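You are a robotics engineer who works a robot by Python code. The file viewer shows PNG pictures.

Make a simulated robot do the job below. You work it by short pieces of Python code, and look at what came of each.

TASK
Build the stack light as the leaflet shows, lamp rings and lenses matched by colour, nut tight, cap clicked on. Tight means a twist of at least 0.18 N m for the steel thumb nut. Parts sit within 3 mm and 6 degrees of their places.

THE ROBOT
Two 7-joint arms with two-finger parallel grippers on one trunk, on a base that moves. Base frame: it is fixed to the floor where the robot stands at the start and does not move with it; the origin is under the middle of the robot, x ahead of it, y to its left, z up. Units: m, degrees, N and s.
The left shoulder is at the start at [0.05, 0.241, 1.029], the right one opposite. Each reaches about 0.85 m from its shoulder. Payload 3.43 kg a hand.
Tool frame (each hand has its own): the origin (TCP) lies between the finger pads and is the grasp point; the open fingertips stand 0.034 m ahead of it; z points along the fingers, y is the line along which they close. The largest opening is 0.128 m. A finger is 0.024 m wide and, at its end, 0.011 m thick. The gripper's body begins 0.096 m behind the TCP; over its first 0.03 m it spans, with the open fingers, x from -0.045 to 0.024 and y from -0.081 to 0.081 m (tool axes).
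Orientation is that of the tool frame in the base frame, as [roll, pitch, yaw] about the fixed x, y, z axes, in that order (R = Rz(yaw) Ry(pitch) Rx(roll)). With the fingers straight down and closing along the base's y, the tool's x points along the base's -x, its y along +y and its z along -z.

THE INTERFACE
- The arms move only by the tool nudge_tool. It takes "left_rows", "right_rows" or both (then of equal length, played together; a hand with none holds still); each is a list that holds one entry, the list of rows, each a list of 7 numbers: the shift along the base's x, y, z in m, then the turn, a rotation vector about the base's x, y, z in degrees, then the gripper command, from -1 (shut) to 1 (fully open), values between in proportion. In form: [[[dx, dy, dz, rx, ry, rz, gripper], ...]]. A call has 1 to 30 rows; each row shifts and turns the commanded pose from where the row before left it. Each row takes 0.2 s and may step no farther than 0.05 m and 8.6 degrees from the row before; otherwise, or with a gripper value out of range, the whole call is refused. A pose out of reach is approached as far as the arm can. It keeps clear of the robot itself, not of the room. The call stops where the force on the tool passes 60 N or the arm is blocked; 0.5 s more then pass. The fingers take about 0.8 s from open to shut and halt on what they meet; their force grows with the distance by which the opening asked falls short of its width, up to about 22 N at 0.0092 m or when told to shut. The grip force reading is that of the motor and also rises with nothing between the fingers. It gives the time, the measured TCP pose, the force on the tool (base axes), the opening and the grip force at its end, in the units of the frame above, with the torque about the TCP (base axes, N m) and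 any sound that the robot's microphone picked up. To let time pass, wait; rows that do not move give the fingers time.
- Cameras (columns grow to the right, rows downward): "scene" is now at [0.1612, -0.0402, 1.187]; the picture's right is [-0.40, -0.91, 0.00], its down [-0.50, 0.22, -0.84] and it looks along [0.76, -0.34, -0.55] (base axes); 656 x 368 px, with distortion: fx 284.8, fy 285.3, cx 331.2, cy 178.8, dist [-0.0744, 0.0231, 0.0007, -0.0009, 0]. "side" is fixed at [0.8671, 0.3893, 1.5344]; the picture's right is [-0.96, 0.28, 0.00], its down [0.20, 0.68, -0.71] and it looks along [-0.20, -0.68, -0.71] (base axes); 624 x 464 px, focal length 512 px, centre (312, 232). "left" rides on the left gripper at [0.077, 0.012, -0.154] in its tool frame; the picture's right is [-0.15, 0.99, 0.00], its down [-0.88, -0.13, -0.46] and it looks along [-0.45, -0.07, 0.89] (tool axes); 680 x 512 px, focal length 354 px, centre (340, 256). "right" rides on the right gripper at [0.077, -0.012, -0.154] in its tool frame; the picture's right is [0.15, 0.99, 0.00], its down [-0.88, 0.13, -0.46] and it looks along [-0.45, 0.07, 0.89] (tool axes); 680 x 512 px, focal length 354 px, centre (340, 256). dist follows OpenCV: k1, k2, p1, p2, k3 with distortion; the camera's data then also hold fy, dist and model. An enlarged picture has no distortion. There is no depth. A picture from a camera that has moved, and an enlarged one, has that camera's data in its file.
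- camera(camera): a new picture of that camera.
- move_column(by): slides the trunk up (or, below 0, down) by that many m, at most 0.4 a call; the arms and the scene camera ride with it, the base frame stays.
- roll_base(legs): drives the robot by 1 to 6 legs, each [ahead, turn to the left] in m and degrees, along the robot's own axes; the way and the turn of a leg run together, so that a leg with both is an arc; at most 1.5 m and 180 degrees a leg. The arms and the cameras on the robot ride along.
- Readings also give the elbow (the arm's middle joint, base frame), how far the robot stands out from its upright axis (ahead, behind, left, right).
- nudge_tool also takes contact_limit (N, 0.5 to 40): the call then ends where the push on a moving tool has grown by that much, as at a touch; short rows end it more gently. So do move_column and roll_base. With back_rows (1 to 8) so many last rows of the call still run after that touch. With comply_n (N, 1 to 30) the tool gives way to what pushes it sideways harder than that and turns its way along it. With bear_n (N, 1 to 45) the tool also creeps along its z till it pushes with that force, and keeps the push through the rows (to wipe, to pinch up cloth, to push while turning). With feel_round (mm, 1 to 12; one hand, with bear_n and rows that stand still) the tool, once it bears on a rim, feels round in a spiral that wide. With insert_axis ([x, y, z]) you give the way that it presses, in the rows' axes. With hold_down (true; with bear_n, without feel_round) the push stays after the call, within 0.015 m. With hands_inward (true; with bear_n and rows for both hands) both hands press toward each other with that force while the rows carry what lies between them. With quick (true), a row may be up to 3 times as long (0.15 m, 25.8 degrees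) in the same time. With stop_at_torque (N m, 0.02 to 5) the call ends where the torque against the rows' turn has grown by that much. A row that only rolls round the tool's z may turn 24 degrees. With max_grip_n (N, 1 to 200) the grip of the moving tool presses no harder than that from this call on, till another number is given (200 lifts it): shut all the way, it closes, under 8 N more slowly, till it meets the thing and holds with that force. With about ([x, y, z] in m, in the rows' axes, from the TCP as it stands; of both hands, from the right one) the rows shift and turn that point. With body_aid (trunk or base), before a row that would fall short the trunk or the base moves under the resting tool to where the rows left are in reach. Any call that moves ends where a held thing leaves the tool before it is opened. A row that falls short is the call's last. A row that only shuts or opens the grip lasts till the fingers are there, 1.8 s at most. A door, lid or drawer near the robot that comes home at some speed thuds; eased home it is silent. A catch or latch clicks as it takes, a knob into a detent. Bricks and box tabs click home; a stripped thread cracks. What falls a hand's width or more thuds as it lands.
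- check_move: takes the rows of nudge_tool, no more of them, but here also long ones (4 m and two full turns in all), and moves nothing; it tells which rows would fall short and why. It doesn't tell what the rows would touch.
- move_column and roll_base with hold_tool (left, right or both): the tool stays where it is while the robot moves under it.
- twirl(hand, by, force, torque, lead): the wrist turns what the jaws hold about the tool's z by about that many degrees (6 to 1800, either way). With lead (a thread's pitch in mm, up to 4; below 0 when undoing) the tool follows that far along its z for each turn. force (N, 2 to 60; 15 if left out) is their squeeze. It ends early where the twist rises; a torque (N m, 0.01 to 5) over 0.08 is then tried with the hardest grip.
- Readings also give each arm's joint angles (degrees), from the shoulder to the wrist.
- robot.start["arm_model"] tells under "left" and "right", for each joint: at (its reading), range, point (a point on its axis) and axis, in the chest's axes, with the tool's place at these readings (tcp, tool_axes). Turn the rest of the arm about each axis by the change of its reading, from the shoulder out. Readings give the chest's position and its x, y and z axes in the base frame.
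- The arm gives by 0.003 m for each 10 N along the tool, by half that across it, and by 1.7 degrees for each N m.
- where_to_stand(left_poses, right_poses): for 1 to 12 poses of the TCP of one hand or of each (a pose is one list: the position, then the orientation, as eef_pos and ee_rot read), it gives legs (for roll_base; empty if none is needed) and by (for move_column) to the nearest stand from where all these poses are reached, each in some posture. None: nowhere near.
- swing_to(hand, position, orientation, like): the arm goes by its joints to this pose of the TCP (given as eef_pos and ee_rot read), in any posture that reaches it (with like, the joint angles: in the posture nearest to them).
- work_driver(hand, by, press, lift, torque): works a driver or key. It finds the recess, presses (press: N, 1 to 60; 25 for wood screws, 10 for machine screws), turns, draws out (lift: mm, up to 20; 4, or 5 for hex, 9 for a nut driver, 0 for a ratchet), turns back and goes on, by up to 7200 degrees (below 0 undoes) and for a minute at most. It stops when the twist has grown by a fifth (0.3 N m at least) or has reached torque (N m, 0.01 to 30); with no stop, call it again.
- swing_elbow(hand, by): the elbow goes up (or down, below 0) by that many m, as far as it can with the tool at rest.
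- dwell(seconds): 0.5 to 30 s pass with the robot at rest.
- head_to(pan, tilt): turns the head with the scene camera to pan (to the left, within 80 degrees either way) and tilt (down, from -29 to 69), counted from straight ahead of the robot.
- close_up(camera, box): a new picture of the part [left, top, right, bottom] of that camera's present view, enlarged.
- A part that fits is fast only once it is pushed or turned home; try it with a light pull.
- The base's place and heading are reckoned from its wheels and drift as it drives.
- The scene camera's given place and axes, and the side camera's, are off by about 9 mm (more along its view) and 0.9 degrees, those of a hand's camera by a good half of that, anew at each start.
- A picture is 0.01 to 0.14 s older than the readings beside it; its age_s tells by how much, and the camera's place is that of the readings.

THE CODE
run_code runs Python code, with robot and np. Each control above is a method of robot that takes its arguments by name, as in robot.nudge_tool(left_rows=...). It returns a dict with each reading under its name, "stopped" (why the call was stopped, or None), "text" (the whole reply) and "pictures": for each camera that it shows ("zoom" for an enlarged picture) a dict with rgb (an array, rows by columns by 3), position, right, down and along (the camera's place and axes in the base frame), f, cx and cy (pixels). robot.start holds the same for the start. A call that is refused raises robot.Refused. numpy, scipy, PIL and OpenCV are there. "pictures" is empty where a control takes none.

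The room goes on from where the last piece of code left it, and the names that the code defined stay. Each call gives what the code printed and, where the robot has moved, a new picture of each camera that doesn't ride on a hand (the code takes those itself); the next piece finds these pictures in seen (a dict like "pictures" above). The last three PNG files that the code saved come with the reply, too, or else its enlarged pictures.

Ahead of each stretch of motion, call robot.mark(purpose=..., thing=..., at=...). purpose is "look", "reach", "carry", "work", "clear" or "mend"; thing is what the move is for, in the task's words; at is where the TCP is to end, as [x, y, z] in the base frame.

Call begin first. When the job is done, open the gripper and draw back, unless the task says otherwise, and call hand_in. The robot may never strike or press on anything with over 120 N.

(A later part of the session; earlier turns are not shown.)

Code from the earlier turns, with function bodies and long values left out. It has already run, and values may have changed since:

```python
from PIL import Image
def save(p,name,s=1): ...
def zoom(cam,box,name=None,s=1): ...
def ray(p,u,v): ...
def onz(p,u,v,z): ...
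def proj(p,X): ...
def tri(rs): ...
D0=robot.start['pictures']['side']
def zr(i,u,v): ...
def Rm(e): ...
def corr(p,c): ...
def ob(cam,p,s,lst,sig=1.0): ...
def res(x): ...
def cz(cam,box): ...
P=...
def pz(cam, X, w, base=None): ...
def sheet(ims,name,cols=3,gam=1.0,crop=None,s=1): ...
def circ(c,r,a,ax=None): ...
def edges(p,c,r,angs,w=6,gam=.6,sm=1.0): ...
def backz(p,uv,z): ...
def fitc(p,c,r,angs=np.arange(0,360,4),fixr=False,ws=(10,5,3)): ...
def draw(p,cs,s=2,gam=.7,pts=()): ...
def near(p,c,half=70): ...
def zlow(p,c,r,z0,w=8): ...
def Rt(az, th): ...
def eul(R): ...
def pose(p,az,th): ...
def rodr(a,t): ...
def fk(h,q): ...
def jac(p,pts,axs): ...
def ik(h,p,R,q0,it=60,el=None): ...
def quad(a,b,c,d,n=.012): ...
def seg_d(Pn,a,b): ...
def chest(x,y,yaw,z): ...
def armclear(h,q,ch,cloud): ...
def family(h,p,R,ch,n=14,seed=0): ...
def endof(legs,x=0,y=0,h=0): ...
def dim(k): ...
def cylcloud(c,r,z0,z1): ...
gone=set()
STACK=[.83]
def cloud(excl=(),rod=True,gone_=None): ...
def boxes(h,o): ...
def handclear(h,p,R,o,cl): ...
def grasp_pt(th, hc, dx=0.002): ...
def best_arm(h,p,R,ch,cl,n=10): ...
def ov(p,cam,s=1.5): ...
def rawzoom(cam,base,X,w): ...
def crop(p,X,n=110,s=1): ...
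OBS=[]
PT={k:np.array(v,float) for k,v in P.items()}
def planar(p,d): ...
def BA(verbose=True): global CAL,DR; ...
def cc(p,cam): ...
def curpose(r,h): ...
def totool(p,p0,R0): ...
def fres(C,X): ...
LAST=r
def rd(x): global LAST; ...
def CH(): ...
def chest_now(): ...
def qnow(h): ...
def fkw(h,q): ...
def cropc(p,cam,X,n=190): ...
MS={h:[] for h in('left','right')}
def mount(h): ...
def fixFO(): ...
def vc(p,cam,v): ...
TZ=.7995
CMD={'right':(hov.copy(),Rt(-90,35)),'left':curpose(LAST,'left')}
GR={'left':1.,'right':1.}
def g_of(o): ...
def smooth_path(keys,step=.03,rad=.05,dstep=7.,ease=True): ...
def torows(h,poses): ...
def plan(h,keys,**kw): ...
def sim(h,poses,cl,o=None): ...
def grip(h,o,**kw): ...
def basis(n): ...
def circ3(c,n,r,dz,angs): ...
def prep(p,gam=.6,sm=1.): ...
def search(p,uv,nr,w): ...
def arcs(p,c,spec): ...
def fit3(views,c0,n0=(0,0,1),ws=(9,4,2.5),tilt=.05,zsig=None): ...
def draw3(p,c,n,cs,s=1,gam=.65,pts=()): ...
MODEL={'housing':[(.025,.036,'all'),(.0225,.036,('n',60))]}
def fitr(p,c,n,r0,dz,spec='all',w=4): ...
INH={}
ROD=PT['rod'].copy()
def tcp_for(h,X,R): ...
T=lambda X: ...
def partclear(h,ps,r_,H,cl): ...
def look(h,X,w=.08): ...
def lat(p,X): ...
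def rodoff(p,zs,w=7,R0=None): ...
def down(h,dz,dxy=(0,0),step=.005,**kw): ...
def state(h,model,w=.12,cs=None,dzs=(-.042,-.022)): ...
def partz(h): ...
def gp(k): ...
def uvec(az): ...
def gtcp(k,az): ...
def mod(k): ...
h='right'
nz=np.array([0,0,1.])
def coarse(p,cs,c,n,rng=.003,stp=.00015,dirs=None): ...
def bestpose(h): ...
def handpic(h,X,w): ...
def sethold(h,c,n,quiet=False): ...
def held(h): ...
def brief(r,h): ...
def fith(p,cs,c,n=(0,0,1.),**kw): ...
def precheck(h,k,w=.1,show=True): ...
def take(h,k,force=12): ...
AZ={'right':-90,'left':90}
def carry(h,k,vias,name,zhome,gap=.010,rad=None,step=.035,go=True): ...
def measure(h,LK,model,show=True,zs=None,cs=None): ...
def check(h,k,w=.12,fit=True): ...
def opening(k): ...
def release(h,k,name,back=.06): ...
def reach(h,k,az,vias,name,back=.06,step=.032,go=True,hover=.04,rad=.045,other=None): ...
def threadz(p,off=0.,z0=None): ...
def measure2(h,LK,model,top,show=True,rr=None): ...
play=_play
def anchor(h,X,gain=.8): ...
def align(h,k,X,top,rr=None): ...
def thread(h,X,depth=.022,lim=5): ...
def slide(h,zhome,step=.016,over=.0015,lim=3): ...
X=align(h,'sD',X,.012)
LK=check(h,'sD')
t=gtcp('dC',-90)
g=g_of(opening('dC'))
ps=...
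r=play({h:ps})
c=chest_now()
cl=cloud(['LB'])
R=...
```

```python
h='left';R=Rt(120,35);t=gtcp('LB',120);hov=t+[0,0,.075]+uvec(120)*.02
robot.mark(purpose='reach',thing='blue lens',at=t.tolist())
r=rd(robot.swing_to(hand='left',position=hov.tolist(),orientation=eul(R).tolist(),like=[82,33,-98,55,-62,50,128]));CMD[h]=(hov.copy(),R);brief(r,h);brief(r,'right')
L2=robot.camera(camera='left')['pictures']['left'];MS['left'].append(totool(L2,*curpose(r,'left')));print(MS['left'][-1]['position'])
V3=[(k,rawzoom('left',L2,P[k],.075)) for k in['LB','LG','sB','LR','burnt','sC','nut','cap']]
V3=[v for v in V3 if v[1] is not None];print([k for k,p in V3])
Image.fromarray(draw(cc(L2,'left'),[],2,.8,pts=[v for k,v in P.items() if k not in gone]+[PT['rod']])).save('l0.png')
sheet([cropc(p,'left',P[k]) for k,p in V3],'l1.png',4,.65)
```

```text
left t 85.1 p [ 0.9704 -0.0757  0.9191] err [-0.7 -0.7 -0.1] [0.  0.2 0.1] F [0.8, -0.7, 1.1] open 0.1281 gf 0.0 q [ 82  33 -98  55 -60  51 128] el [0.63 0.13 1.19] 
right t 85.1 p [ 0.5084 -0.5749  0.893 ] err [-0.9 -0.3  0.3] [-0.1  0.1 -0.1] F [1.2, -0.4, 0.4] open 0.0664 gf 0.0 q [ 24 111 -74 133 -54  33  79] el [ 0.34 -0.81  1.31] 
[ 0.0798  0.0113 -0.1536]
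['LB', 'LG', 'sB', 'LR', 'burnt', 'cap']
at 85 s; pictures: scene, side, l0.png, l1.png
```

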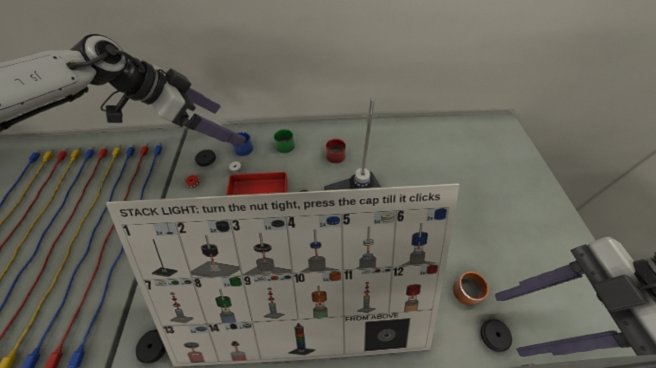

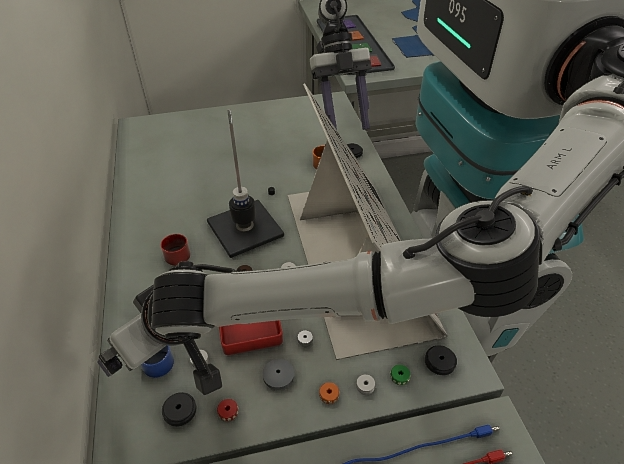

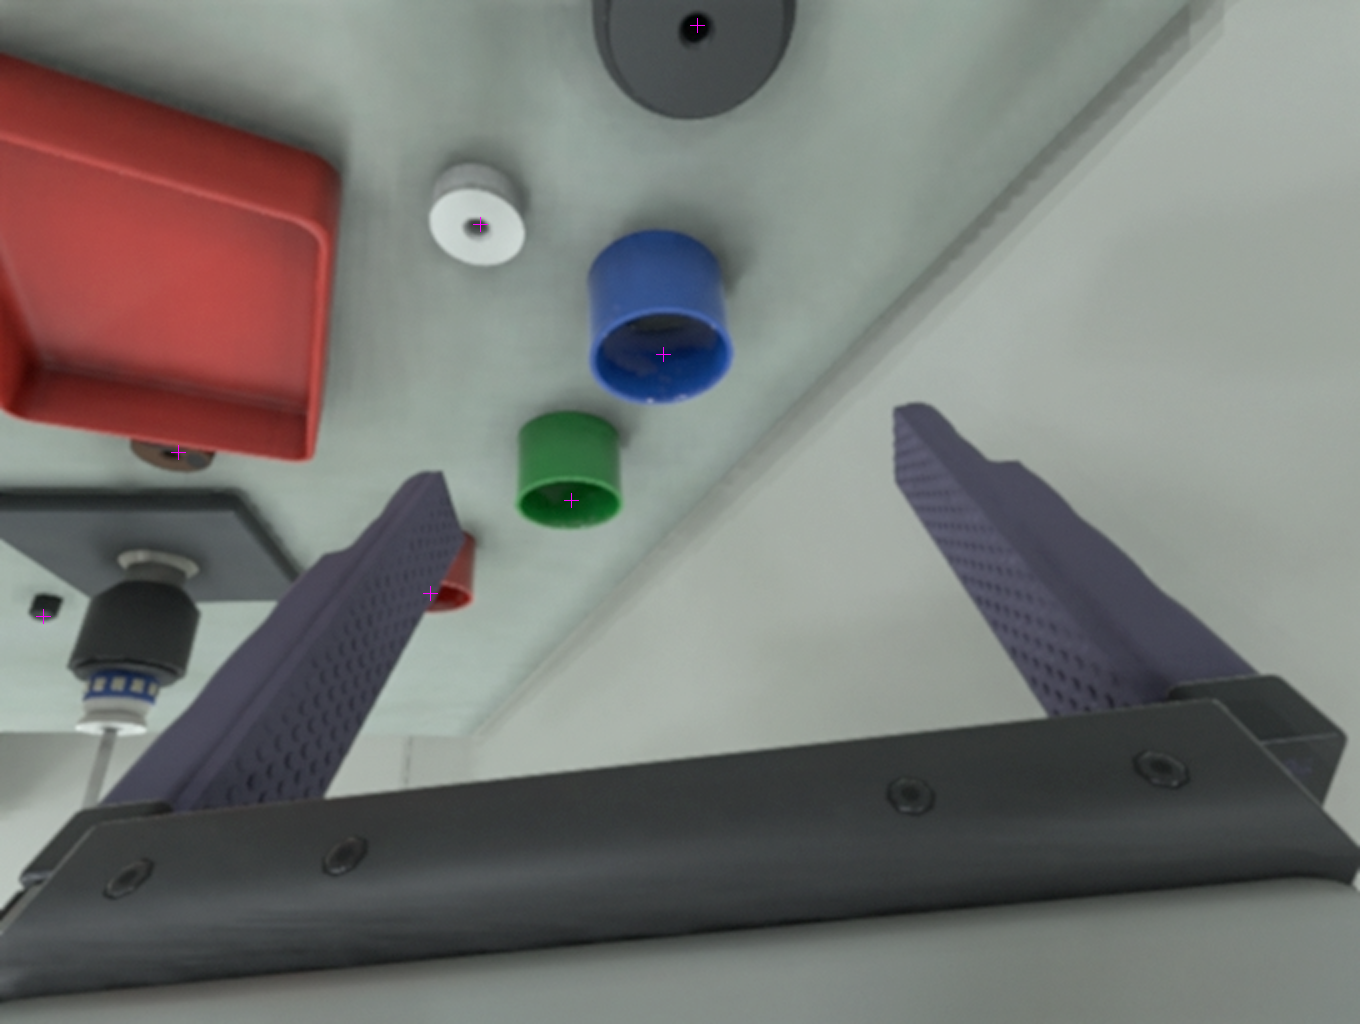

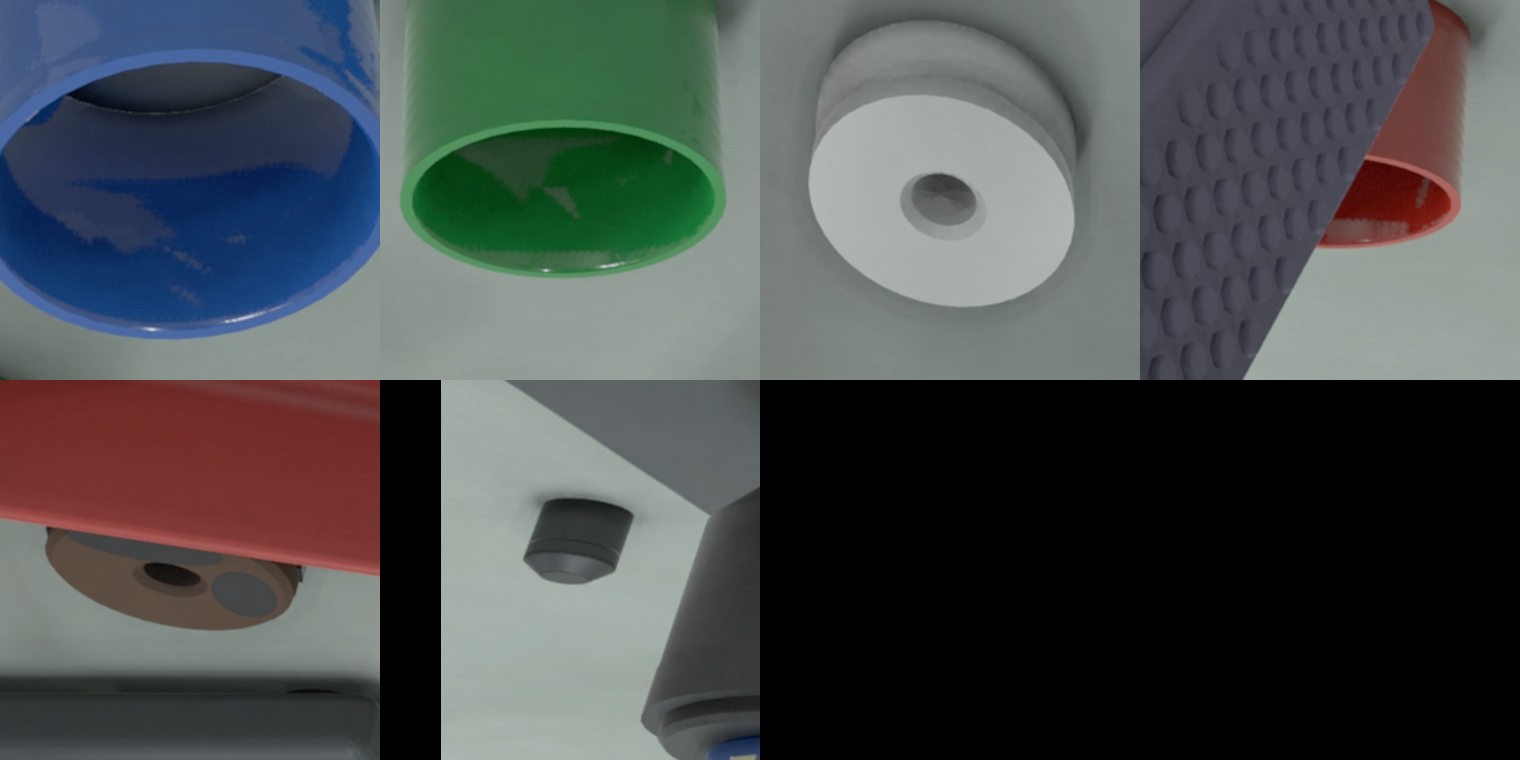

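```python
for k,p in V3:
    q=cc(p,'left')
    if k in('LB','LG','sB'):
        c0=np.array([*P[k][:2],TZ]);c=coarse(q,mod(k),c0,nz,rng=.002);c,n,qq=fit3([(q,mod(k))],c,nz,ws=(4,3,2),tilt=.001);print(k,c,qq)
        u,v=proj(q,c+[0,0,.035 if k[0]=='L' else .011]);OBS.append(('left','left2',p,k,u,v,1.5))
        if k=='LB': print(fitr(q,c,n,.023,.035,w=6),fitr(q,c,n,.023,.0,('f',25),w=8))
    if k=='cap':
        u,v=proj(q,P[k]);OBS.append(('left','left2',p,k,int(u)-190+568%380+.5,int(v)-190+577%380+.5,2.))
fixFO();s=BA()
print({k:np.round((PT[k]-P[k])*1000,1).tolist() for k in P},PT['rod']-ROD)
```

```text
LB [ 0.9873 -0.1048  0.8013] (0.23, 89, 90)
(array([0.0231, 0.035 ]), 0.27) (array([ 0.0234, -0.0014]), 0.11)
LG [ 0.9842 -0.2122  0.8013] (0.04, 88, 89)
sB [ 0.9216 -0.0902  0.8009] (0.01, 90, 90)
cost 37.2 401 drift [-0.0003 -0.006   0.0088]
side [-0.0024  0.0007  0.0016  0.0074 -0.007   0.0016] [0.0015 0.001  0.0014 0.0008 0.0015 0.0013]
scene [-0.0073  0.0061  0.0133  0.0088 -0.0105 -0.0089] [0.001  0.001  0.001  0.0015 0.0017 0.0013]
left [ 0.0037 -0.0027 -0.0033  0.0011  0.0004  0.0032] [0.0003 0.0003 0.0008 0.0012 0.0011 0.001 ]
right [0.0019 0.0025 0.0039 0.0045 0.0014 0.0092] [0.0002 0.0003 0.0008 0.0012 0.001  0.001 ]
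big []
{'housing': [0.0, -0.0, 0.7], 'dD': [-0.2, -0.1, 0.7], 'dC': [0.4, -0.0, 0.7], 'dA': [0.1, -0.9, 0.7], 'dB': [-0.6, -0.7, 0.8], 'rB': [0.3, -0.1, 0.8], 'rG': [-0.1, -0.8, 0.8], 'rO': [-0.3, -0.8, 0.7], 'rR': [-0.5, -0.8, 0.8], 'sA': [-0.2, -0.9, 0.7], 'sD': [0.0, -0.1, 0.7], 'sB': [-0.5, -0.5, 0.6], 'sC': [-0.2, -0.4, 0.7], 'lid': [-0.4, -0.7, 0.8], 'nut': [-0.3, -0.7, 0.7], 'cap': [-0.1, -0.1, 0.7], 'LO': [0.2, 0.0, 1.0], 'LR': [-0.5, -0.1, 1.1], 'LG': [-0.8, -0.4, 1.1], 'LB': [-0.7, -0.6, 1.1], 'burnt': [0.0, 0.0, 0.0]} [-0.0003  0.0001  0.0005]
at 85 s; pictures: none, as the robot has not moved
```

```python
for k in P: P[k]=PT[k].copy()
TZ=.8002;ROD=PT['rod'].copy()
p=cc(rawzoom('side',D0,ROD+[0,0,-.008],.11),'side');ro=rodoff(p,np.arange(ROD[2]-.045,ROD[2]-.022,.0005));ZT=threadz(p,ro[0]);print(ROD,ro,ZT)
MODEL['L']=[(.025,.035,'all'),(.0231,.035,('n',70))]
r=reach(h,'LB',120,[],'blue lens',back=0,step=.02,hover=.035)
p,c,n,sh=precheck(h,'LB',.1)
```

```text
[ 0.795  -0.3704  1.0799] (np.float64(-7.023514580971834e-05), np.float64(0.002929197111668511), np.float64(6.814518294078682e-07)) 1.0554069047327694
sim left 6 rows; hand 0.022 @ 5 arm 0.065 @ 5 ikerr 0.0 q [ 73.  24. -96.  41. -58.  48. 119.] min [ 73.  24. -98.  41. -60.  48. 119.] max [ 81.  32. -96.  54. -58.  50. 127.]
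left t 86.7 p [ 0.9804 -0.0922  0.8453] err [-0.   0.7  0.4] [-0.1 -0.2 -0.1] F [0.4, -0.9, -0.1] open 0.0657 gf 0.1 q [ 73  25 -96  41 -58  48 119] el [0.64 0.08 1.14] 
LB seen [ 0.9877 -0.104   0.7996] (0.25, 133, 135) in tool [0.0151 0.0006 0.0449] want [0.0145 0.     0.0445] shift [ 0.4  0.6 -0.7]
at 87 s; pictures: scene, side, l0.png
```

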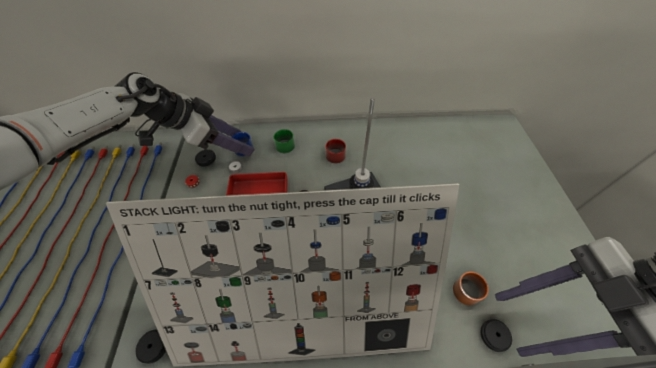

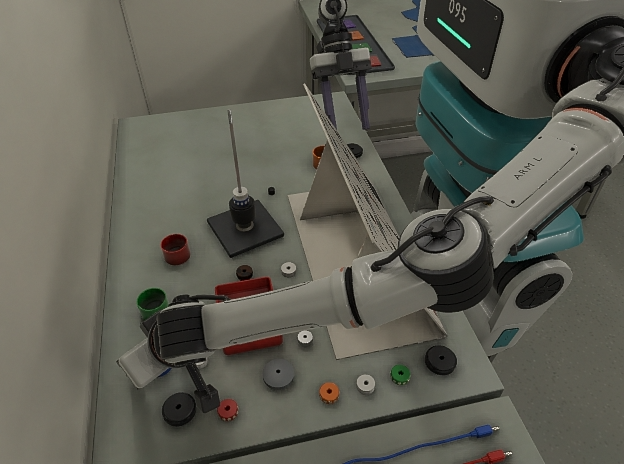

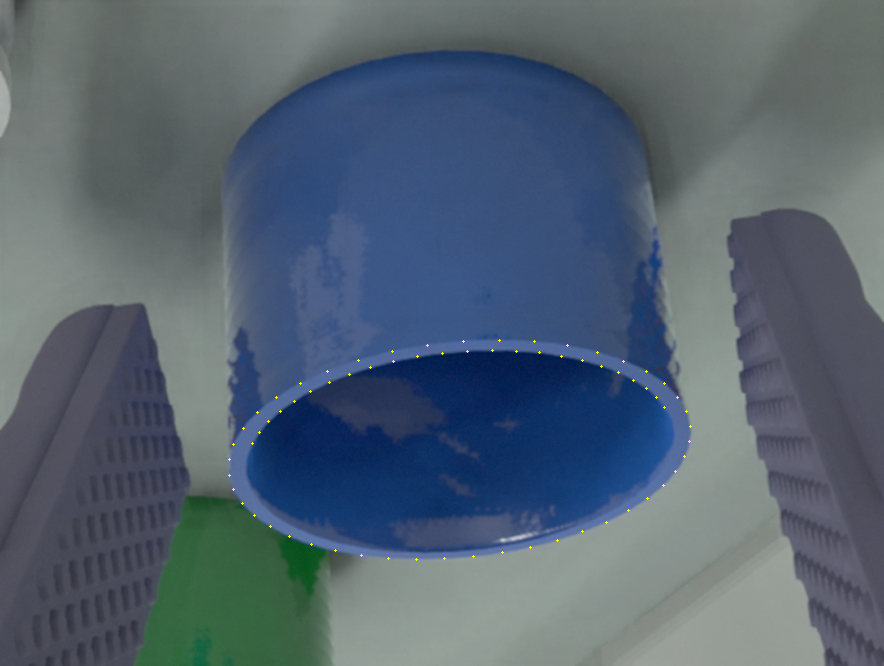

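```python
c,n=take(h,'LB',10)
def simfull(h,k,vias,zhome,az):
    AZ[h]=az;ps=carry(h,k,vias,'',zhome,go=False)
    p0,R0,g=ps[-1];z=(p0+R0@INH[h][0])[2]
    more=[(p0-[0,0,d],R0,g) for d in np.linspace(0,z-zhome,12)]
    sim(h,ps+more,cloud(rod=False),o=2*dim(k)[0])
for az in(60,70,80):
    try: simfull(h,'LB',[([c[0]-.01,c[1]-.005,.90],118),([.84,-.29,1.11],az+5)],.874,az)
    except RuntimeError as e: print(az,e)
```

```text
left t 88.1 p [ 0.9809 -0.0931  0.8469] err [ 0.5 -0.2  2. ] [-0.1 -0.2 -0.2] F [-0.04, -0.01, 0.0] open 0.048 gf 8.4 q [ 73  25 -96  41 -58  48 119] el [0.64 0.08 1.14] 
held [ 0.9871 -0.1044  0.8003] [ 0.2 -0. ] (0.24, 120, 122)
in hand [ 0.0152 -0.0001  0.0446] [-0.577   0.0039 -0.8167]
sim left 16 rows; hand 0.033 @ 0 arm 0.077 @ 0 ikerr 0.0 q [101.   4. -88.  55. -50.  85. 112.] min [ 75.   4. -99.  45. -61.  48. 108.] max [102.  32. -88.  62. -50.  89. 130.]
part clear [0.027 0.046 0.07  0.088 0.107 0.129 0.147 0.161 0.149 0.124 0.099 0.074 0.047 0.024 0.021 0.012]
sim left 28 rows; hand 0.033 @ 0 arm 0.054 @ 27 ikerr 0.0 q [ 80.   3. -97.  53. -58.  69. 100.] min [ 75.   3. -99.  45. -61.  48. 100.] max [102.  32. -88.  62. -50.  89. 130.]
sim left 16 rows; hand 0.033 @ 0 arm 0.077 @ 0 ikerr 0.0 q [102.   9. -90.  65. -52.  76. 124.] min [ 75.   9. -99.  45. -61.  48. 120.] max [103.  32. -89.  67. -51.  80. 130.]
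part clear [0.027 0.046 0.07  0.088 0.108 0.129 0.147 0.161 0.149 0.124 0.099 0.074 0.047 0.024 0.021 0.012]
sim left 28 rows; hand 0.033 @ 0 arm 0.056 @ 27 ikerr 0.0 q [ 81.   8. -99.  64. -61.  60. 114.] min [ 75.   8. -99.  45. -61.  48. 114.] max [103.  32. -89.  69. -51.  80. 130.]
sim left 16 rows; hand 0.033 @ 0 arm 0.077 @ 0 ikerr 0.0 q [103.  13. -92.  74. -55.  68. 137.] min [ 75.  13. -99.  45. -61.  48. 122.] max [104.  33. -91.  74. -54.  73. 137.]
part clear [0.027 0.046 0.07  0.088 0.108 0.129 0.147 0.161 0.15  0.125 0.1   0.075 0.047 0.024 0.021 0.012]
sim left 28 rows; hand 0.033 @ 0 arm 0.059 @ 27 ikerr 0.0 q [  83.   12. -102.   73.  -65.   50.  128.] min [  75.   12. -102.   45.  -65.   48.  122.] max [104.  33. -91.  78. -54.  73. 137.]
at 88 s; pictures: scene, side, l1.png
```

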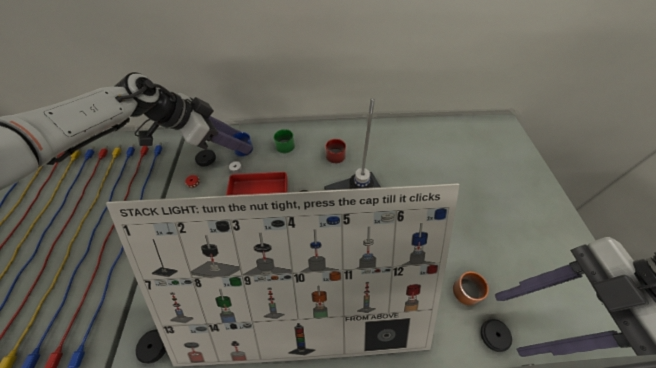

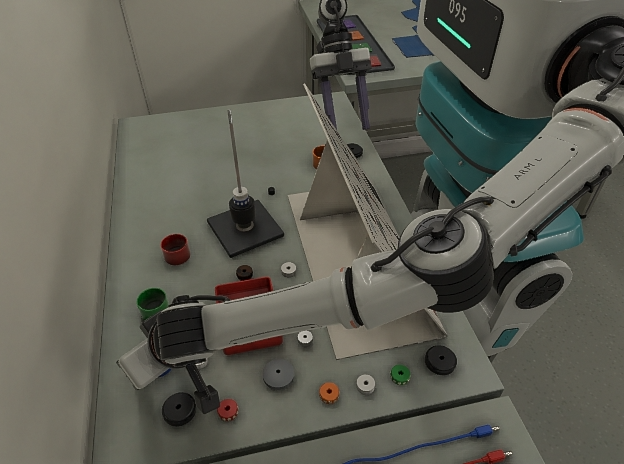

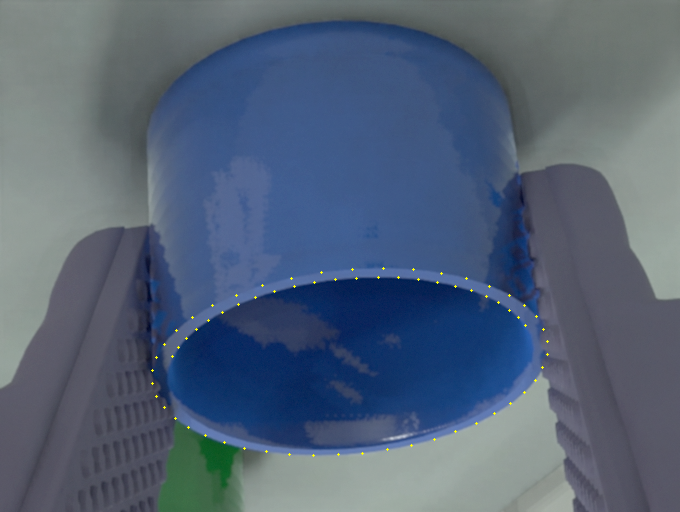

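```python
AZ[h]=65
r=carry(h,'LB',[([c[0]-.01,c[1]-.005,.90],118),([.84,-.29,1.11],70)],'blue lens',.874,gap=.008)
LK=look(h,ROD+[0,0,.0],.13);x,X,n=measure2(h,LK,mod('LB'),.035)
```

```text
sim left 16 rows; hand 0.032 @ 15 arm 0.077 @ 0 ikerr 0.0 q [101.   7. -89.  60. -51.  80. 118.] min [ 75.   7. -99.  45. -61.  48. 114.] max [102.  32. -89.  64. -50.  85. 130.]
part clear [0.027 0.046 0.07  0.088 0.108 0.129 0.147 0.161 0.149 0.124 0.099 0.074 0.046 0.023 0.019 0.01 ]
left t 91.7 p [ 0.8016 -0.358   1.1314] err [ 0.9  0.6 -1.8] [-0.3 -0.   0.2] F [0.5, 0.1, -0.2] open 0.048 gf 8.5 q [100   7 -88  60 -52  80 118] el [ 0.67 -0.    1.28] 
in hand [ 0.0149 -0.      0.0449] [-0.5735  0.0013 -0.8192]
hand part [ 0.24 -0.38  7.44] (0.25, 113, 116) rod [-0.44  2.9   0.  ] dz -0.2
side part [ 0.87 -0.53  7.43] (0.07, 92, 96) rod [-0.07  2.93  0.  ] dz -0.21
OFFSET mm [0.99 0.05 7.99] miss [0.0, 0.0] tilt [0.05 0.14]
at 92 s; pictures: scene, side, l0.png
```

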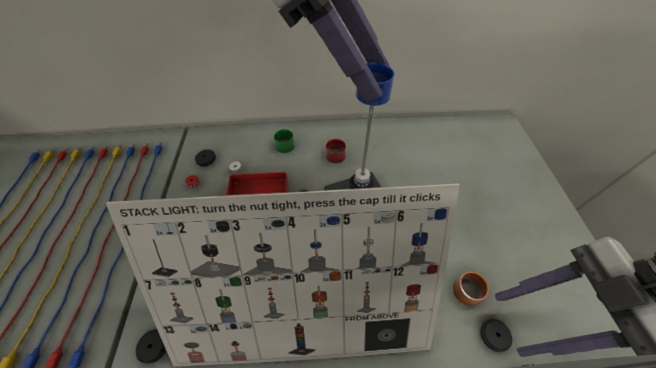

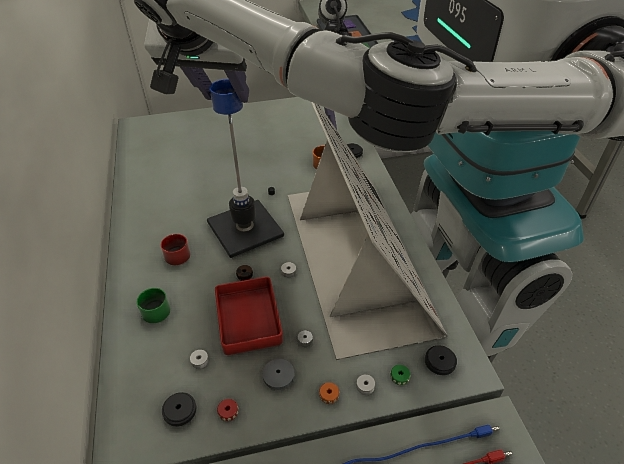

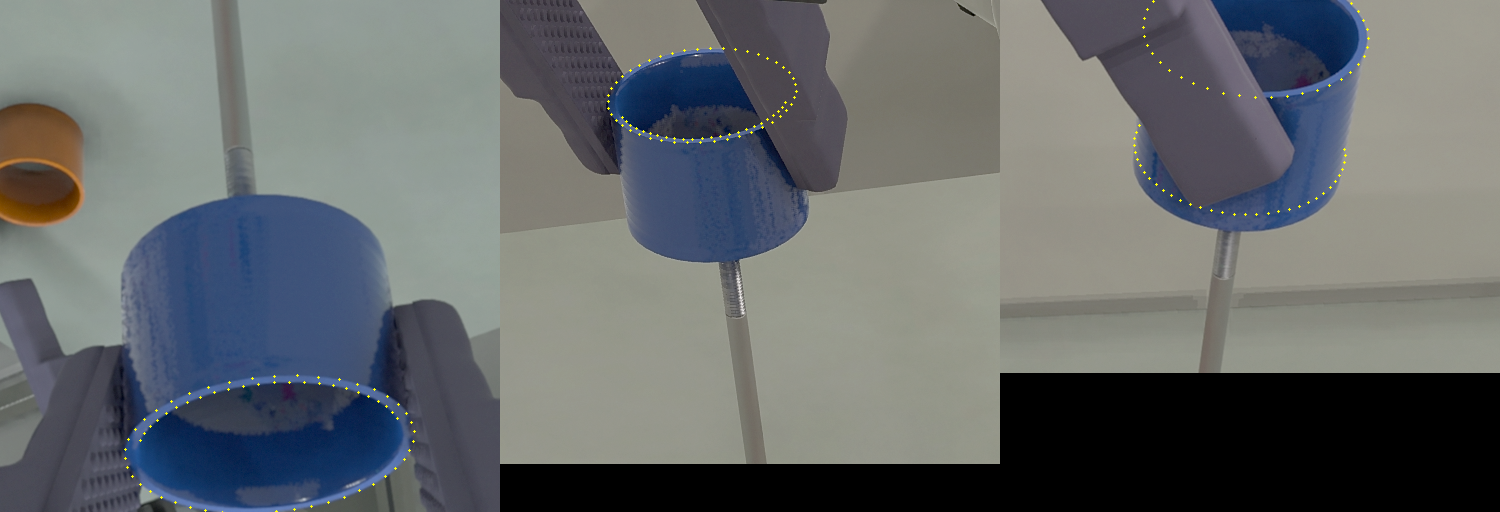

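```python
def lower(h,X,z,step=.022,gain=.6):
    anchor(h,X,gain);c=CMD[h][0]+CMD[h][1]@INH[h][0];t=tcp_for(h,[ROD[0],ROD[1],z],CMD[h][1])
    ps=plan(h,[(np.r_[t[:2],CMD[h][0][2]-.02],None,None),(t+[0,0,.006],None,None),(t,None,None)],step=step,rad=[.01,.002])
    a=sim(h,ps,cloud(rod=False),o=.05)
    if a[1]<.025: raise RuntimeError('too close')
    return play({h:ps})
r=lower(h,X,.884)
c,n=held(h);LK=look(h,c+[0,0,.035],.14)
x,c,n=measure(h,LK,mod('LB'),zs=np.arange(c[2]+.052,c[2]+.068,.0005))
```

```text
sim left 11 rows; hand 0.086 @ 10 arm 0.059 @ 10 ikerr 0.0001 q [ 81.   6. -96.  60. -60.  65. 108.] min [ 81.   6. -96.  60. -60.  65. 108.] max [ 99.   8. -89.  64. -52.  80. 118.]
left t 94.3 p [ 0.7999 -0.359   0.9282] err [-0.9 -0.8 -1.1] [ 0.1 -0.   0. ] F [0.3, 0.1, -0.4] open 0.048 gf 8.8 q [ 81   6 -96  60 -60  65 108] el [ 0.67 -0.01  1.18] 
hand fit [ 0.7946 -0.3709  0.8833] (0.29, 113, 118)
in hand [ 0.0148 -0.      0.0453] [-0.5751  0.0011 -0.8181]
hand e [ 0.8647 -0.5022] part [  -0.42   -0.5  -196.6 ] (0.29, 113, 118) rod [-0.24  2.9   0.  ] rel 0.13
side no rod
scene e [0.2836 0.9589] part [  -0.43   -0.25 -196.61] (0.27, 80, 91) rod [0.08 3.04 0.  ] rel -0.44
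OFFSET mm [-0.1  -0.43] resid [-0. -0.] gap -196.6 tilt [-0.01 -0.17]
at 94 s; pictures: scene, side, l0.png
```

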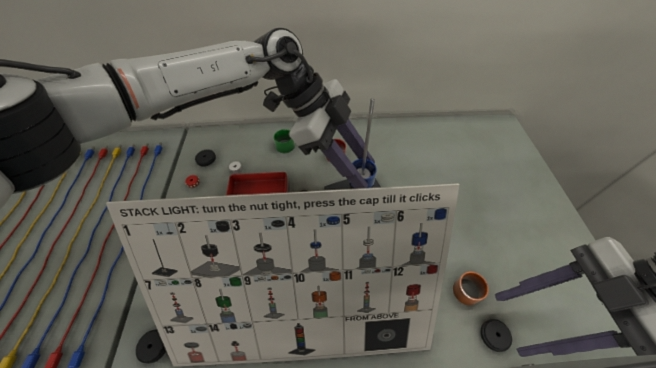

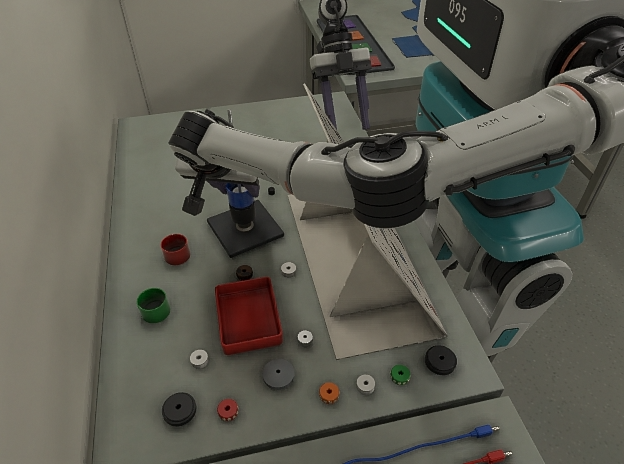

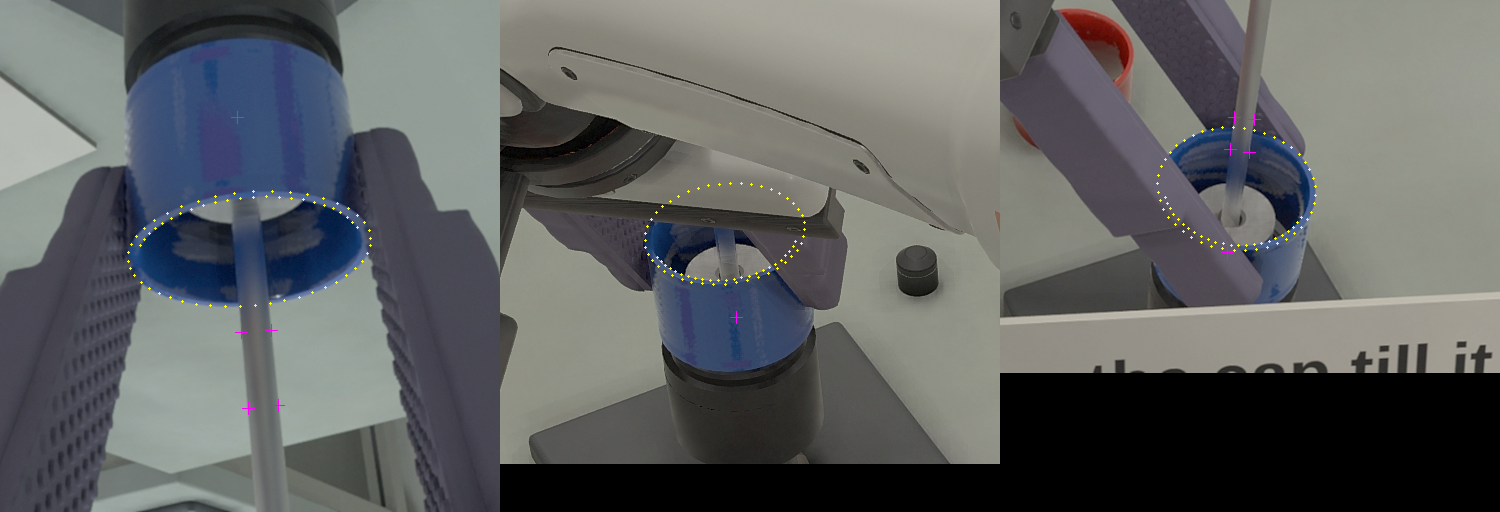

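```python
r=down(h,c[2]-.874+.002,-.5*x,step=.0025,contact_limit=3);print(held(h))
LK=check(h,'LB')
```

```text
left t 95.7 p [ 0.7994 -0.3586  0.9196] err [-1.4 -0.6  1.6] [-0.  -0.  -0.1] F [-0.9, 0.0, 1.9] open 0.048 gf 8.7 q [ 80   6 -96  59 -61  65 107] el [ 0.67 -0.01  1.17] 
(array([ 0.7945, -0.3707,  0.8728]), array([ 0.0002, -0.0021,  1.    ]))
check [ 0.7943 -0.371   0.8727] [ 0.1 -0. ] (0.25, 119, 124)
at 96 s; pictures: scene, side, l0.png
```

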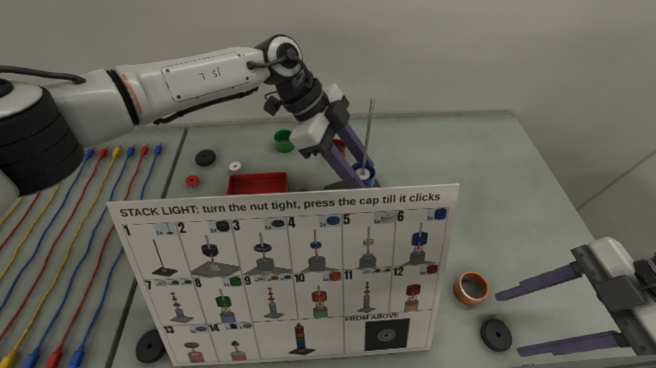

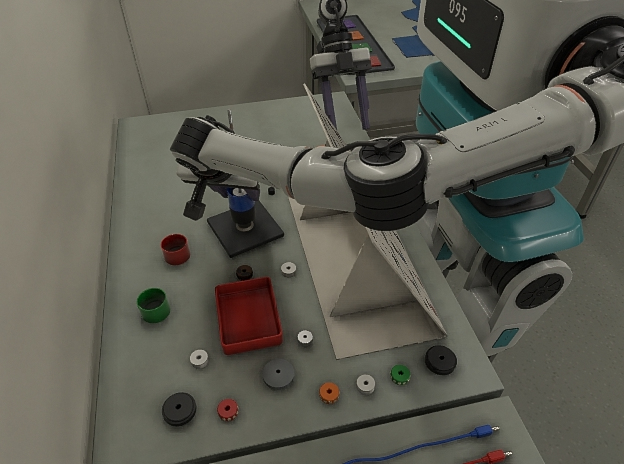

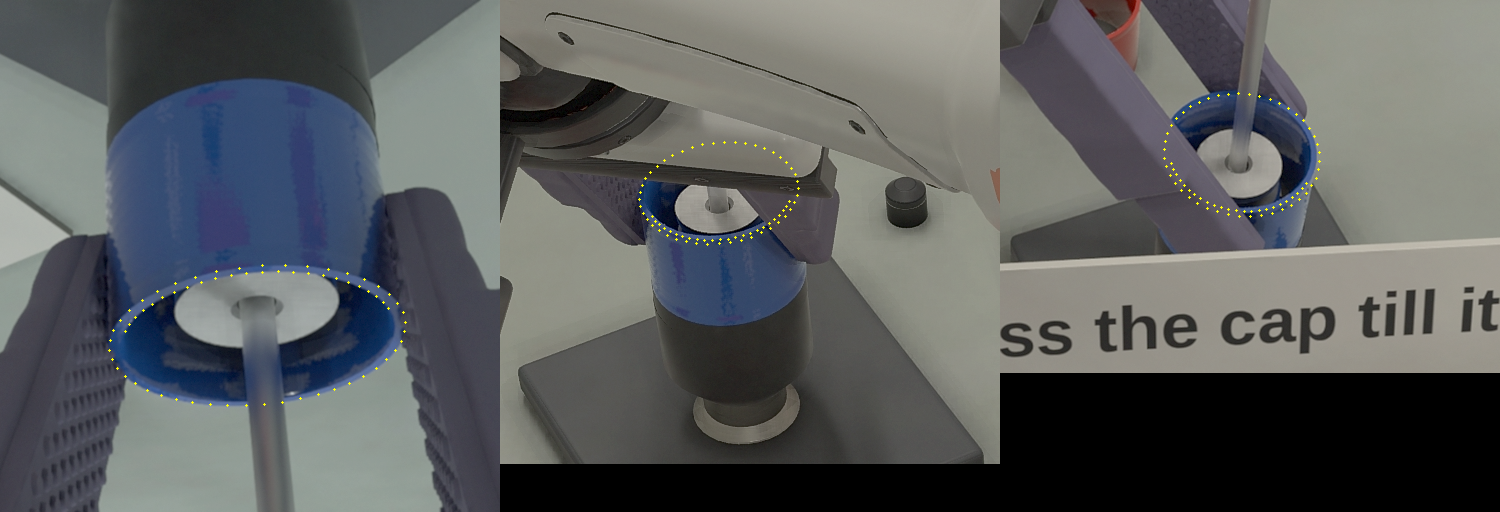

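```python
STACK[0]=.909
r=release('left','LB','blue lens')
def hoverpath(h,k,az,vias,back=.06,hover=.05,step=.032,rad=.05):
    R=Rt(az,35);t=gtcp(k,az);g=g_of(opening(k))
    keys=[(CMD[h][0]+uvec(AZ[h])*back+[0,0,.015],None,None)]
    keys+=[(np.array(X)-Rt(a,35)@gp(k),Rt(a,35),g) for X,a in vias]+[(t+[0,0,hover]+uvec(az)*.005,R,g)]
    ps=plan(h,keys,step=step,rad=rad);a=sim(h,ps[2:],cloud([k]))
    if a[0]<.01 or a[1]<.025 or a[2]>.001: raise RuntimeError('too close')
    return ps
pl=hoverpath('left','rG',90,[([.83,-.15,.94],75),([.79,.03,.90],90)])
h='right';pr=reach(h,'dC',-90,[],'second black disc',back=0,step=.016,hover=.03,go=False)
robot.mark(purpose='reach',thing='second black disc (right hand) and green lamp ring (left hand)',at=gtcp('dC',-90).tolist())
r=play({'left':pl,'right':[(CMD[h][0],CMD[h][1],GR[h])]*(len(pl)-len(pr))+pr})
p,c,n,sh=precheck(h,'dC',.1)
```

```text
left t 96.5 p [ 0.7988 -0.3577  0.9189] err [-2.   0.3  0.9] [-0.  -0.  -0.1] F [0.35, 0.11, 1.51] open 0.066 gf 0.2 q [ 80   6 -96  59 -61  65 107] el [ 0.67 -0.01  1.17] 
sim left 18 rows; hand 0.039 @ 17 arm 0.066 @ 0 ikerr 0.0 q [  72.   90. -102.  114.  -64.   53.   96.] min [  72.   15. -102.   61.  -64.   53.   96.] max [ 85.  90. -94. 114. -57.  72. 104.]
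sim right 6 rows; hand 0.01 @ 4 arm 0.136 @ 5 ikerr 0.0001 q [ 19. 102. -78. 128. -60.  27.  79.] min [ 19. 102. -78. 128. -60.  27.  78.] max [ 23. 110. -75. 132. -54.  33.  79.]
left t 101.0 p [0.621  0.0399 0.8854] err [-0.1 -2.3 -1.3] [-0.  -0.1 -0.2] F [0.4, -0.1, 0.3] open 0.0438 gf 0.1 q [ 68  90 -97 114 -64  53  95] el [0.38 0.28 1.22] 
right t 101.0 p [ 0.4995 -0.57    0.8378] err [-0.1 -0.3 -0.6] [-0.1  0.1 -0.1] F [-0.3, 0.8, -0.9] open 0.0664 gf 0.0 q [ 18 102 -77 128 -60  27  79] el [ 0.36 -0.82  1.27] 
dC seen [ 0.5001 -0.5569  0.7991] (0.24, 236, 244) in tool [ 0.0119 -0.0005  0.0395] want [0.012  0.     0.0383] shift [ 0.5  0.7 -0.9]
at 101 s; pictures: scene, side, l0.png
```

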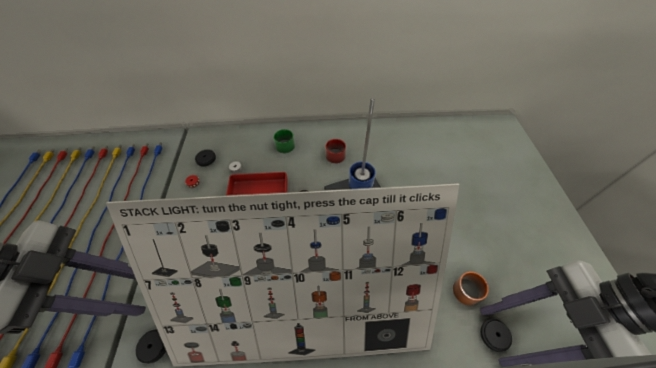

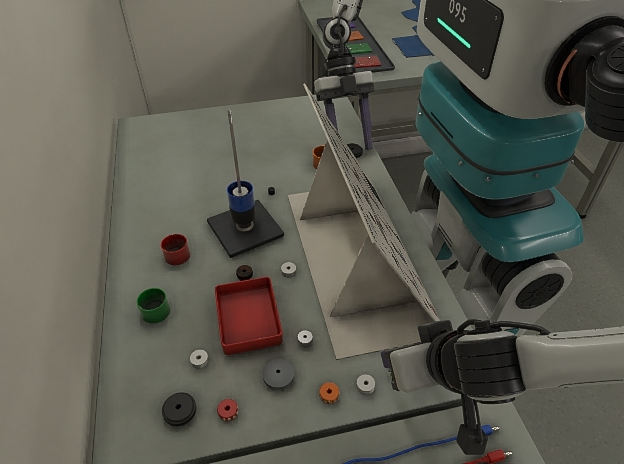

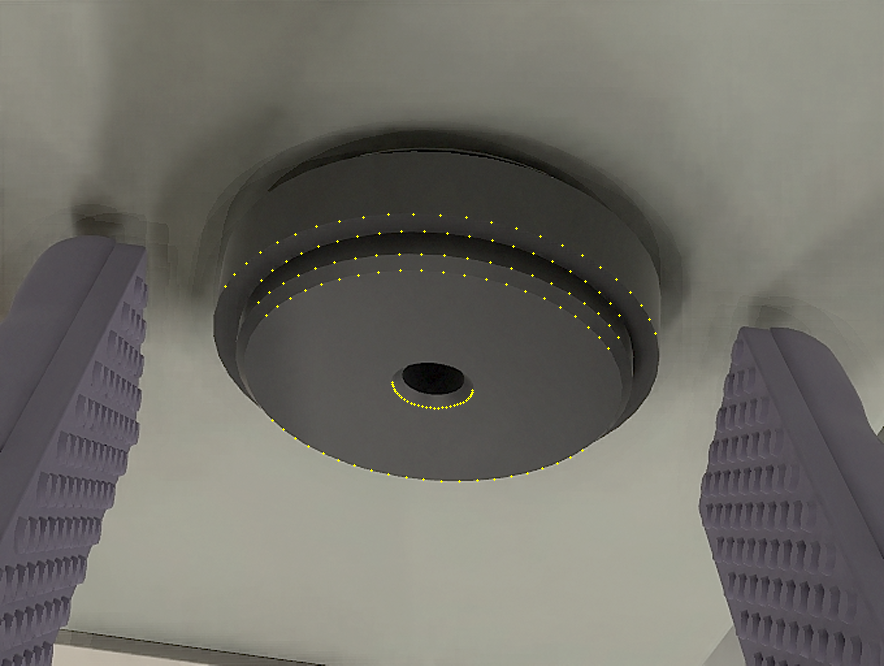

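```python
c,n=take(h,'dC',12)
r=carry(h,'dC',[([c[0]+.008,c[1],.865],-90),([.66,-.54,.98],-90),([.78,-.45,1.11],-90)],'second black disc',.905,gap=.006,rad=[.03,.06,.04])
LK=look(h,ROD+[0,0,-.008],.12);x,X,n=measure2(h,LK,mod('dC'),.016)
```

```text
right t 102.3 p [ 0.4995 -0.5701  0.8378] err [-0.1 -0.4 -0.6] [-0.1  0.1 -0.1] F [-0.14, 0.24, -0.24] open 0.0492 gf 10.1 q [ 18 102 -77 128 -60  27  79] el [ 0.36 -0.82  1.27] 
held [ 0.4996 -0.5572  0.7992] [0.1 0.1] (0.25, 231, 240)
in hand [ 0.012  -0.      0.0392] [-0.5749 -0.0018 -0.8182]
sim right 17 rows; hand 0.015 @ 0 arm 0.15 @ 0 ikerr 0.0001 q [ 69.  37. -41.  96. -83.  98. 146.] min [ 20.  37. -76.  96. -83.  29.  79.] max [ 69. 112. -27. 134. -53. 102. 146.]
part clear [0.028 0.028 0.044 0.065 0.08  0.079 0.077 0.074 0.069 0.063 0.067 0.081 0.069 0.045 0.022 0.017 0.008]
right t 106.2 p [ 0.7936 -0.3858  1.1249] err [-1.4 -2.7 -0. ] [-0.1  0.  -0.2] F [-0.2, 0.3, -0.3] open 0.0492 gf 10.0 q [ 70  39 -44  97 -81  95 146] el [ 0.6  -0.7   1.16] 
in hand [ 0.0119 -0.0001  0.0393] [-0.5733 -0.0012 -0.8194]
hand part [-1.33 -2.61  5.95] (0.23, 256, 260) rod [0.77 2.91 0.19] dz -0.77
side part [-0.7  -3.24  5.93] (0.22, 265, 266) rod [-0.07  2.93  0.  ] dz -0.1
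OFFSET mm [-0.56 -2.32  6.55] miss [0.0, 0.0] tilt [0.07 0.08]
at 106 s; pictures: scene, side, l1.png, l0.png
```

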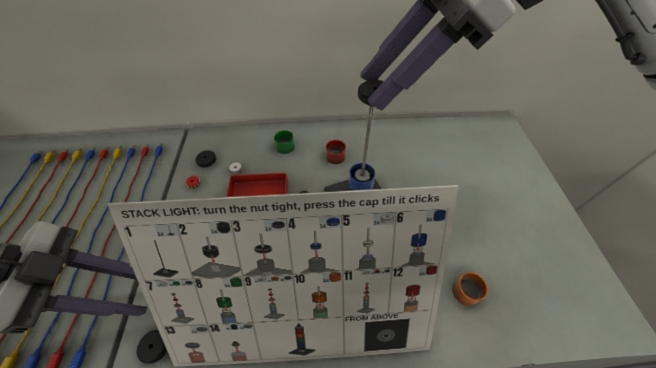

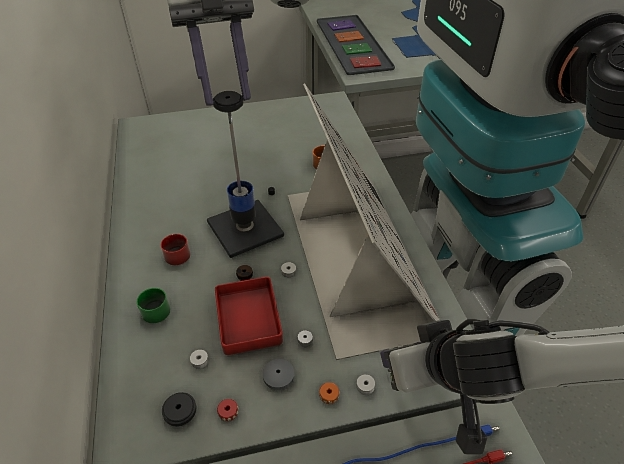

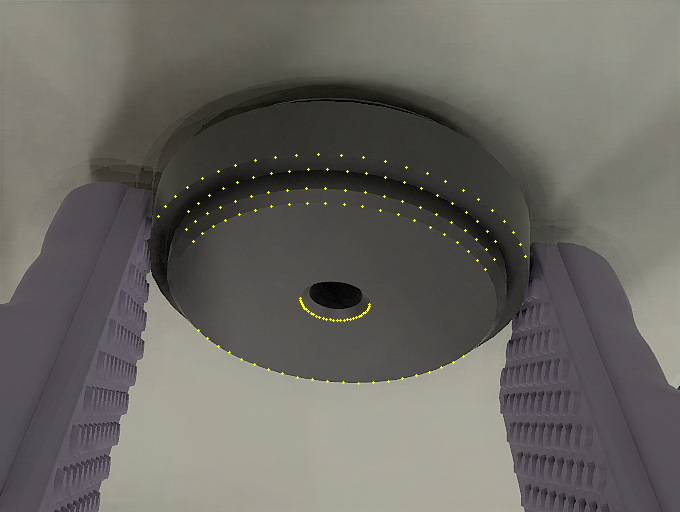

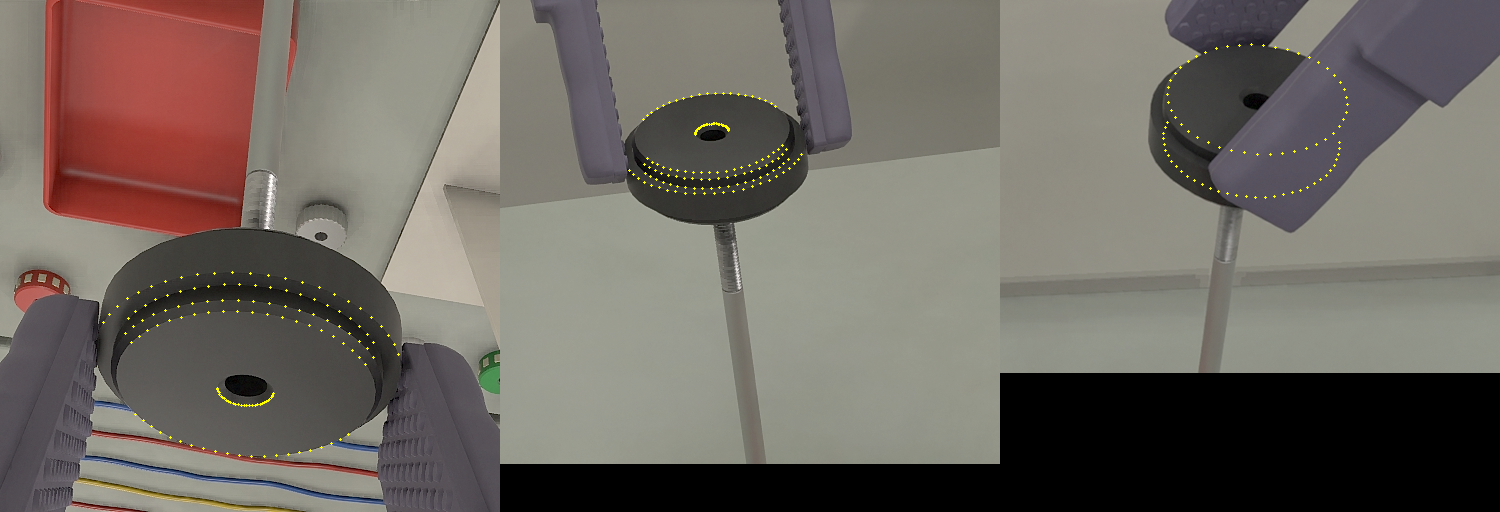

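```python
ANCH={'left':np.zeros(3),'right':np.zeros(3)}
def anchor(h,X,gain=.8):
    e=gain*(X-(CMD[h][0]+CMD[h][1]@INH[h][0]));CMD[h]=(CMD[h][0]+e,CMD[h][1]);ANCH[h]+=e
def release(h,k,name,back=.06):
    robot.mark(purpose='clear',thing=name,at=(CMD[h][0]+uvec(AZ[h])*back+[0,0,.015]).tolist())
    r=grip(h,opening(k));CMD[h]=(CMD[h][0]-.7*ANCH[h]*[1,1,0],CMD[h][1]);ANCH[h][:]=0;return r
def slide(h,zhome,step=.016,over=.0018,lim=3):
    z=held(h)[0][2]
    if z-zhome>.012:
        ps=plan(h,[(CMD[h][0]-[0,0,z-zhome-.0065],None,None)],step=step);r=play({h:ps})
        if r['stopped']: return r
    F=np.array(LAST[h+'_force'][:2]);dxy=F*.0003 if np.linalg.norm(F)>1.5 else np.zeros(2)
    CMD[h]=(CMD[h][0]-[*dxy,0],CMD[h][1]);ANCH[h]-=[*dxy,0]
    r=down(h,held(h)[0][2]-zhome+over,dxy,step=.0025,contact_limit=lim)
    print('part at',held(h)[0],'home',zhome);return r
X=align(h,'dC',X,.016)
r=thread(h,X)
if not r['stopped']:
    r=slide(h,.905)
LK=check(h,'dC')
```

```text
right t 106.9 p [ 0.7945 -0.3817  1.1218] err [-0.5  1.6 -0.3] [-0.1  0.1 -0.1] F [-0.2, 0.1, -0.5] open 0.0492 gf 10.2 q [ 70  39 -45  97 -82  95 146] el [ 0.61 -0.69  1.16] 
in hand [ 0.0119 -0.0001  0.0393] [-0.5735 -0.0015 -0.8192]
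hand part [-0.16  0.43  3.09] (0.24, 254, 257) rod [-0.29  2.84  0.05] dz -1.31
side part [-0.52 -0.97  3.07] (0.23, 264, 264) rod [-0.07  2.93  0.  ] dz -0.13
OFFSET mm [-0.38  0.72  4.18] miss [0.0001, 0.0001] tilt [0.13 0.04]
right t 108.5 p [ 0.7954 -0.3809  1.0955] err [ 0.4  2.3 -1.4] [-0.1  0.1 -0.1] F [-0.5, -0.5, -0.2] open 0.0492 gf 10.4 q [ 66  40 -46  98 -83  92 144] el [ 0.6  -0.7   1.14] 
right t 111.1 p [ 0.7945 -0.3824  0.9507] err [-0.5  0.8 -0.2] [-0.1 -0.1 -0.3] F [0.8, 0.6, 0.3] open 0.0492 gf 10.8 q [ 51  42 -51  97 -92  78 133] el [ 0.56 -0.7   1.09] 
right t 112.7 p [ 0.7945 -0.3827  0.9446] err [-0.5  0.5  0. ] [-0.1  0.1 -0.2] F [-0.3, -0.5, -0.1] open 0.0492 gf 10.5 q [ 50  42 -51  96 -92  78 132] el [ 0.56 -0.7   1.09] STOP stopped in row 4 (right hand): the force on the tool changed by as much as was asked; the 
part at [ 0.7949 -0.3703  0.9056] home 0.905
check [ 0.7949 -0.3704  0.9056] [0.2 0.3] (0.25, 239, 246)
at 113 s; pictures: scene, side, l0.png
```

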